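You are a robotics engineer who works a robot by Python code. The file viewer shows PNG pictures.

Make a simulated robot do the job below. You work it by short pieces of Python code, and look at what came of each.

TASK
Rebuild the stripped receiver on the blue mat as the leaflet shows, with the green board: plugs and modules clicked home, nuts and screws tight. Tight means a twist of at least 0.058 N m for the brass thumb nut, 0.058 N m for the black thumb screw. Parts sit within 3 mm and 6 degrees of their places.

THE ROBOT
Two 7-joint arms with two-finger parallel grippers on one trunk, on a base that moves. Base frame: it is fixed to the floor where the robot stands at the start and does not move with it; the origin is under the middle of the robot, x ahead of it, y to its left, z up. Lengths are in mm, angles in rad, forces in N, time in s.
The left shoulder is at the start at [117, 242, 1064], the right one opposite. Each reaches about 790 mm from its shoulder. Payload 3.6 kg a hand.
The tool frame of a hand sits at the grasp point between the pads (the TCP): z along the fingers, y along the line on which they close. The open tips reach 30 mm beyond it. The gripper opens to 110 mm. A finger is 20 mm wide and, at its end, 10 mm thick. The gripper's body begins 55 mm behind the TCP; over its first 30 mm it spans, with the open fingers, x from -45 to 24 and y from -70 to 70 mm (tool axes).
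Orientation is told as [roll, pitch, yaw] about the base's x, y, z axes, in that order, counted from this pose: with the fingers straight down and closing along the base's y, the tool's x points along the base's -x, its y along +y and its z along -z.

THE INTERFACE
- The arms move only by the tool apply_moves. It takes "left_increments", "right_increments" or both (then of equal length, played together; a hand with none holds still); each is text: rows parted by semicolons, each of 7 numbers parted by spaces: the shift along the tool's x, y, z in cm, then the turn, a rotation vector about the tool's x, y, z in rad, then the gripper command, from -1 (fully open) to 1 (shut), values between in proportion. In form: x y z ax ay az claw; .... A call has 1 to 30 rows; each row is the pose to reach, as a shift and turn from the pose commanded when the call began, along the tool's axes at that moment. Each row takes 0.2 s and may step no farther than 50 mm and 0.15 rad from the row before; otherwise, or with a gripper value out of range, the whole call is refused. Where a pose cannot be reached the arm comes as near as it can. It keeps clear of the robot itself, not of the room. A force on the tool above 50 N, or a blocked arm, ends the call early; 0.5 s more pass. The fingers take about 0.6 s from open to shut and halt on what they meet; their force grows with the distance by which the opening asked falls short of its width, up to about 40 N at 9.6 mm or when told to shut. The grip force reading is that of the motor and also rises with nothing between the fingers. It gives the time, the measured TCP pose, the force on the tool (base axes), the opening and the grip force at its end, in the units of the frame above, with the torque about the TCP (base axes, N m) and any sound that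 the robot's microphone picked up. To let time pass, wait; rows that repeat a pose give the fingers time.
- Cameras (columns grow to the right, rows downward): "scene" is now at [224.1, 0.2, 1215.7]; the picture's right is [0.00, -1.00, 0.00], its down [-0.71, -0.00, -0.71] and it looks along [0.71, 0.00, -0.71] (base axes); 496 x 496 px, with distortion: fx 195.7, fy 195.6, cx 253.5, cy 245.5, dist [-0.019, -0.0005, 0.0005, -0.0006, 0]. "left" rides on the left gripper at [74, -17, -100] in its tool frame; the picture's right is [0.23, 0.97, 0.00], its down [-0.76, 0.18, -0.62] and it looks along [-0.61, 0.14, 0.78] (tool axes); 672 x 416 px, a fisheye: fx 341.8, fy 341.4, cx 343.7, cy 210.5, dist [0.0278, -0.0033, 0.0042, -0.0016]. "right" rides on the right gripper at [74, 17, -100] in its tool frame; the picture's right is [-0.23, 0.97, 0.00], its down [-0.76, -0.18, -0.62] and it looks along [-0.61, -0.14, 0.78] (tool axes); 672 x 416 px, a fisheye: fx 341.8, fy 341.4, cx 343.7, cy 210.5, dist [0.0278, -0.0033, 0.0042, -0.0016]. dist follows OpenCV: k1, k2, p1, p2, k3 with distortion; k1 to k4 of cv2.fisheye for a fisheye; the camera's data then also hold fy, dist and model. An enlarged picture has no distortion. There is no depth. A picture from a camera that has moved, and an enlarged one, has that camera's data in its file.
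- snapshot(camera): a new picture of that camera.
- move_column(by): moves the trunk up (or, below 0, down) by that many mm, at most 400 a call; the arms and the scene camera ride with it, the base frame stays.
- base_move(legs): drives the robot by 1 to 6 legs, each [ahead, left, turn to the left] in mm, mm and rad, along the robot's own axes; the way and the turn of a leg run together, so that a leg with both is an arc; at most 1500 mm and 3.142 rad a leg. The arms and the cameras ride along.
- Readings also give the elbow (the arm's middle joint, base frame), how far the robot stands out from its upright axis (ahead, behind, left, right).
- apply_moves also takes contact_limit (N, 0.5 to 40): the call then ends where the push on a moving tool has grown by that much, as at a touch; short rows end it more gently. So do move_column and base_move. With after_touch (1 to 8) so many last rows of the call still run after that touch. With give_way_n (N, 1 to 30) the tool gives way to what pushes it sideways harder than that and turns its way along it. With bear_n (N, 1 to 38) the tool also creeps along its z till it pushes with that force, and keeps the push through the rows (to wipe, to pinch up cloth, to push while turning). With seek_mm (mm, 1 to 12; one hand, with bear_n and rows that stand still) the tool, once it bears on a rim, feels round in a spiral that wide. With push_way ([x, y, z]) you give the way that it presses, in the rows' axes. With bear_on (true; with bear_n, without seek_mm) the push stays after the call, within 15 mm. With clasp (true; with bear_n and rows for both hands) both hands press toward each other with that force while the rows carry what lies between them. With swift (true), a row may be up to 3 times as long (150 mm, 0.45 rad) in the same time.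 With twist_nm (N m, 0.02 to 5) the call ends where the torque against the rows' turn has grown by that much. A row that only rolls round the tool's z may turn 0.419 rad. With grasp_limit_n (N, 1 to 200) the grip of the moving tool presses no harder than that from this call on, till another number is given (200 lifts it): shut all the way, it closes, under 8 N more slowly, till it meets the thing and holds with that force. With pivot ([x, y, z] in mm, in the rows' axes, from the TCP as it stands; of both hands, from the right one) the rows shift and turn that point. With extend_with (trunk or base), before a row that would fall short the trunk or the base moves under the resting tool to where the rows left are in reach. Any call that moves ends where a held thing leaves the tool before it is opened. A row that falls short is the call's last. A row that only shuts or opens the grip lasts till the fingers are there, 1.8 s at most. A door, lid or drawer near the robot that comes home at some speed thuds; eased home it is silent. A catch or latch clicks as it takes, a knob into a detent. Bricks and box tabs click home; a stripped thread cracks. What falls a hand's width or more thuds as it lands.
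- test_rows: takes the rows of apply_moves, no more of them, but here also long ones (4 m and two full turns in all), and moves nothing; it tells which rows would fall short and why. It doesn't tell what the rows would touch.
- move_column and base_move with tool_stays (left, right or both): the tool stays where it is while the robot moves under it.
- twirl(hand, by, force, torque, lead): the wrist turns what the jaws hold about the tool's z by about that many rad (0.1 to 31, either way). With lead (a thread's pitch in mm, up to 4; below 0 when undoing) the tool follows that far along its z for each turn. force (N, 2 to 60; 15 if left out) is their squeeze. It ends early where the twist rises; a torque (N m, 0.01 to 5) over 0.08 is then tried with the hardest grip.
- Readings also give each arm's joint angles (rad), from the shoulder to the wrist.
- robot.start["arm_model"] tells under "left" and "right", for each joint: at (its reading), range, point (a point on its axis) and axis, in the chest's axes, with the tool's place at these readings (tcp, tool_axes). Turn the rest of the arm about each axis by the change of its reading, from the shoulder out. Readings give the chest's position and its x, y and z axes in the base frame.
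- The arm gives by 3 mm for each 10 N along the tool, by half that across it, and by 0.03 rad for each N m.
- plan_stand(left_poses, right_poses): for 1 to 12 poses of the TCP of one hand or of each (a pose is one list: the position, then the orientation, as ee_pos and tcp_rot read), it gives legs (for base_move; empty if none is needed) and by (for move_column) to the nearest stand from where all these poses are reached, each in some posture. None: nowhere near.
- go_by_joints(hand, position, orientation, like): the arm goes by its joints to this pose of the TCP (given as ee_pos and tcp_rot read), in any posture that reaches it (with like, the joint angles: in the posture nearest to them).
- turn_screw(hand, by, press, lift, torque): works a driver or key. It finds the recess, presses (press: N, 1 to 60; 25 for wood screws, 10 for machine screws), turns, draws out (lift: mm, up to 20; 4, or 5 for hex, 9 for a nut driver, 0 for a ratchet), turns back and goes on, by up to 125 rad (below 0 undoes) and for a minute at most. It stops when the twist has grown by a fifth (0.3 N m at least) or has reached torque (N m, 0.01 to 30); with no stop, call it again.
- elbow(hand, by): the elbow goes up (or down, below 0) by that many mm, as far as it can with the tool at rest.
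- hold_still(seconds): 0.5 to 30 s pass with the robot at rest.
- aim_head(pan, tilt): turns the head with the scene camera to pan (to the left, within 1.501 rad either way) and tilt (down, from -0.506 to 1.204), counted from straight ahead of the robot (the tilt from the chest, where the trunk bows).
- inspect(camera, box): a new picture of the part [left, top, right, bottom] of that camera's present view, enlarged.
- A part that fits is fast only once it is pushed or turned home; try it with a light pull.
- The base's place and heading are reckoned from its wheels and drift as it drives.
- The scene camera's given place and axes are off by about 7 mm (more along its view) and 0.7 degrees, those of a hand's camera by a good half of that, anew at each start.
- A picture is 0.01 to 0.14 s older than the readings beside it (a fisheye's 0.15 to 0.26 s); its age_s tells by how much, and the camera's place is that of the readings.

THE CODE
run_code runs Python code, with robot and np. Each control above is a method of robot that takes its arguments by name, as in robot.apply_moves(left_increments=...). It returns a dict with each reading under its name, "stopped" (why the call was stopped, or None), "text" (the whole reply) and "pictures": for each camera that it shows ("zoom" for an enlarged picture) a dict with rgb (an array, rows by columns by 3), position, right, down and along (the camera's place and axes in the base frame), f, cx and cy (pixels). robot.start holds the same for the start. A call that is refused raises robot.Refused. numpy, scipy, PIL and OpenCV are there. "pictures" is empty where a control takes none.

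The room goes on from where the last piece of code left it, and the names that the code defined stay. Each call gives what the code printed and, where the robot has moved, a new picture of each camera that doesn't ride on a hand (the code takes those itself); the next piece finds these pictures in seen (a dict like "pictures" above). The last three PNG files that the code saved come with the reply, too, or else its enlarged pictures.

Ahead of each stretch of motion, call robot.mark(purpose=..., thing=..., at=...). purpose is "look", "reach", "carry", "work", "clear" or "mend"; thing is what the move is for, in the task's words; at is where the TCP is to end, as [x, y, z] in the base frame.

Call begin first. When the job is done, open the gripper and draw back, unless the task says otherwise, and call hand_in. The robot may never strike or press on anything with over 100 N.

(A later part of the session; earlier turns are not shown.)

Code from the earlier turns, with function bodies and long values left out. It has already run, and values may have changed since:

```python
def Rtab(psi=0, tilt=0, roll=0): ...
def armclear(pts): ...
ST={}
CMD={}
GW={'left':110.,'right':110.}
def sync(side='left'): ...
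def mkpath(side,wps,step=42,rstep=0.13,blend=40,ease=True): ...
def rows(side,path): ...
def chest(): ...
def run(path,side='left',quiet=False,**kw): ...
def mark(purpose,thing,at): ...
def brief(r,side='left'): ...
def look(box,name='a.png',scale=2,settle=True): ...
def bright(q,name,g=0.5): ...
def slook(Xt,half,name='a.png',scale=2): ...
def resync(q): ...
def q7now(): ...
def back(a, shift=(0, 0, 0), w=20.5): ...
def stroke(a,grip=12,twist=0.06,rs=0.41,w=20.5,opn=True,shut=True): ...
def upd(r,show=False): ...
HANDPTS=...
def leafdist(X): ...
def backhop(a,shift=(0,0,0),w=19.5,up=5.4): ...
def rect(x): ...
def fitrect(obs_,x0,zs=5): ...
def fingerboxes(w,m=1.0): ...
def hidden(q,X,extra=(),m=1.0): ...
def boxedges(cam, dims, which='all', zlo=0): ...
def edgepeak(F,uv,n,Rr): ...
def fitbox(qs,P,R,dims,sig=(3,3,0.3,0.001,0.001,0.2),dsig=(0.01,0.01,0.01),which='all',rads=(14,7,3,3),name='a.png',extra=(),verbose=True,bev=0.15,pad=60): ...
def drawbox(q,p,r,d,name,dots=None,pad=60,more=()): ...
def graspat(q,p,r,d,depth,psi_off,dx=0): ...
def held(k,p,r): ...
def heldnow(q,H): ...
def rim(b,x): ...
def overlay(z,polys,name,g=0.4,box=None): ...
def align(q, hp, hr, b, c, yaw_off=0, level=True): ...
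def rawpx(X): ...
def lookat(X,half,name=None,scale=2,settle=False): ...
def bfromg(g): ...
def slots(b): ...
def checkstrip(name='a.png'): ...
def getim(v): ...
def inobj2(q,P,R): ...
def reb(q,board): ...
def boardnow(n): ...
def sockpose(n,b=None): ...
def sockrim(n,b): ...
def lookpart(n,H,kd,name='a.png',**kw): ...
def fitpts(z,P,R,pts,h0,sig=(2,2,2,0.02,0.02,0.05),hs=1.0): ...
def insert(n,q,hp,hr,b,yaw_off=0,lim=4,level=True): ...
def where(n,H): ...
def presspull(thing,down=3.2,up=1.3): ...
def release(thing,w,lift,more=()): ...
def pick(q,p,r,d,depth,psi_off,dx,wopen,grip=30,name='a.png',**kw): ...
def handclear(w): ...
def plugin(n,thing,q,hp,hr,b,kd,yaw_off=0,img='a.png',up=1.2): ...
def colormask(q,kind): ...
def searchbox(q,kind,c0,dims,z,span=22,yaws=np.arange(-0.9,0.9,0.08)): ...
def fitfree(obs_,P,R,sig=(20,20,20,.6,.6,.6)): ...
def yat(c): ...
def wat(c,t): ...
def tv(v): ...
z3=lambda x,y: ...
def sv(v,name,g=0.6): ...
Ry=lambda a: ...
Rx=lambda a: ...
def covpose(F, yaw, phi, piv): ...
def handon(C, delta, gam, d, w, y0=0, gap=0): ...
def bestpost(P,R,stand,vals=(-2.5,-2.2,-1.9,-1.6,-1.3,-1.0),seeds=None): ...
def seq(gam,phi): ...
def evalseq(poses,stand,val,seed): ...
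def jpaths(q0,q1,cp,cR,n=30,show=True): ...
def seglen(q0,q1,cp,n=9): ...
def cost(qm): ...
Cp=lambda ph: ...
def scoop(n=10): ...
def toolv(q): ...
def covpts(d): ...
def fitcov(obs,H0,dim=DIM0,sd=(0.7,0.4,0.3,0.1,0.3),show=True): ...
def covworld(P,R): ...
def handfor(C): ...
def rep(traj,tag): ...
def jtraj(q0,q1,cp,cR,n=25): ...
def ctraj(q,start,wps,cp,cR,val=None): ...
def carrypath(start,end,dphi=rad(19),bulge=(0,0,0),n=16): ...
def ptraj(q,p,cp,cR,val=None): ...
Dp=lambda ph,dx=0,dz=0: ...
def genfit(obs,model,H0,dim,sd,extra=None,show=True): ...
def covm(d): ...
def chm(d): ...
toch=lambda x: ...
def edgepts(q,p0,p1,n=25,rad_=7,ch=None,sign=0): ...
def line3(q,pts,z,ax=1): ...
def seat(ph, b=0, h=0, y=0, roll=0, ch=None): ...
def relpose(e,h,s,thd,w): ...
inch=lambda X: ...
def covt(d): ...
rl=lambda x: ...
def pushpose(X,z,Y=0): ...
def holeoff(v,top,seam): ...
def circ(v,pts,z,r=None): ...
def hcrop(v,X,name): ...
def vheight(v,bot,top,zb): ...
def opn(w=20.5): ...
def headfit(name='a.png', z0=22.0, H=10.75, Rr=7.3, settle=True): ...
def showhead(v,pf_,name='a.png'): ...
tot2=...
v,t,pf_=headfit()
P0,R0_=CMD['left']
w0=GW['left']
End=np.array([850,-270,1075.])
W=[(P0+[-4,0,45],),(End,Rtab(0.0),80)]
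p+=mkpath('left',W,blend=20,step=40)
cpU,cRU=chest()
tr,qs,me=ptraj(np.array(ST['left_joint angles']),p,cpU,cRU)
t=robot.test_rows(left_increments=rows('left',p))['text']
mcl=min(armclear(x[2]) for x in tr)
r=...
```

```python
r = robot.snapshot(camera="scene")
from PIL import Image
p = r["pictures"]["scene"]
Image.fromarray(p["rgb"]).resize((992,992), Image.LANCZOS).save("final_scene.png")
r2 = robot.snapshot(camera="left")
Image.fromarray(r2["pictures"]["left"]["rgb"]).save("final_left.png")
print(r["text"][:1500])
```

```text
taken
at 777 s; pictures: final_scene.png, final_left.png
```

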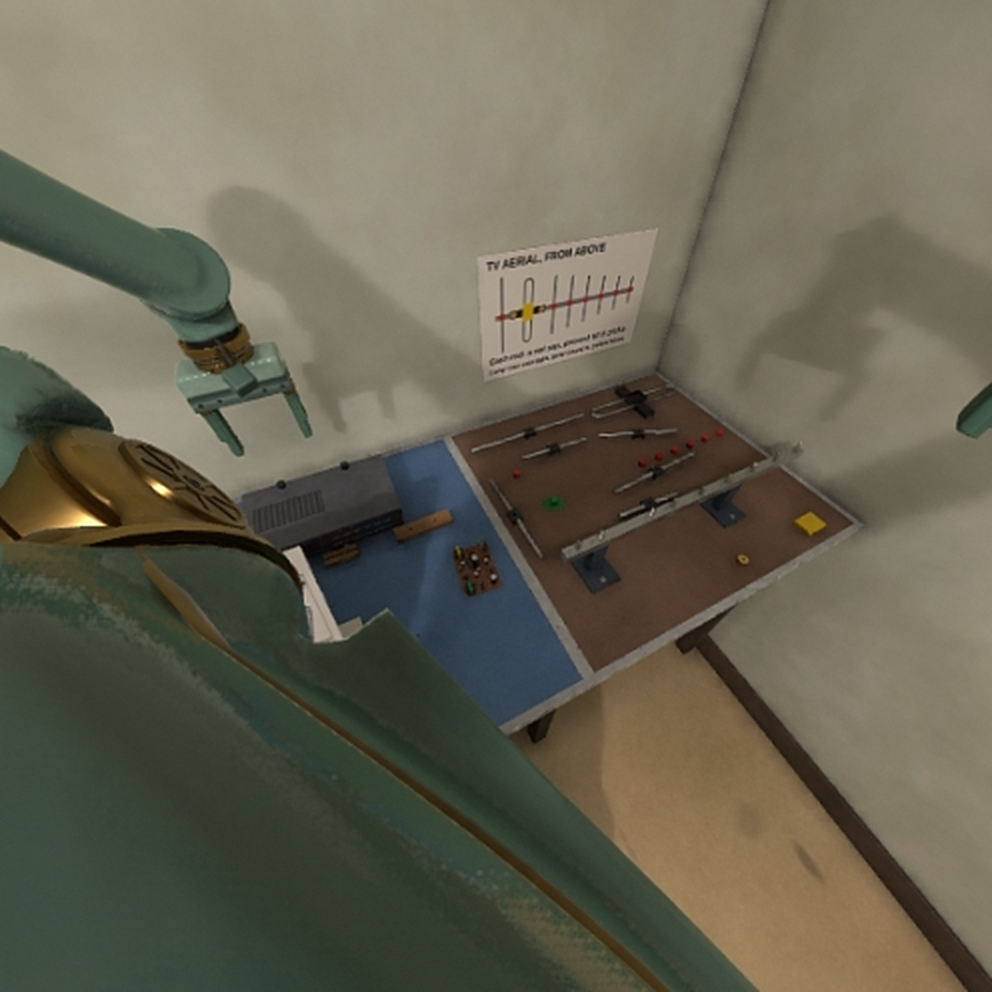

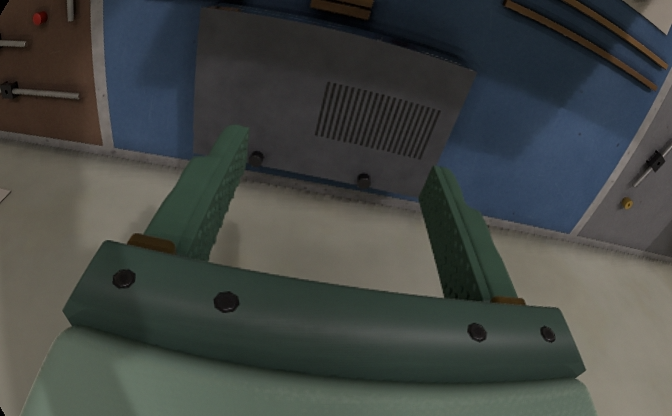

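Request:
hand_in()

```text
Handed in.
```

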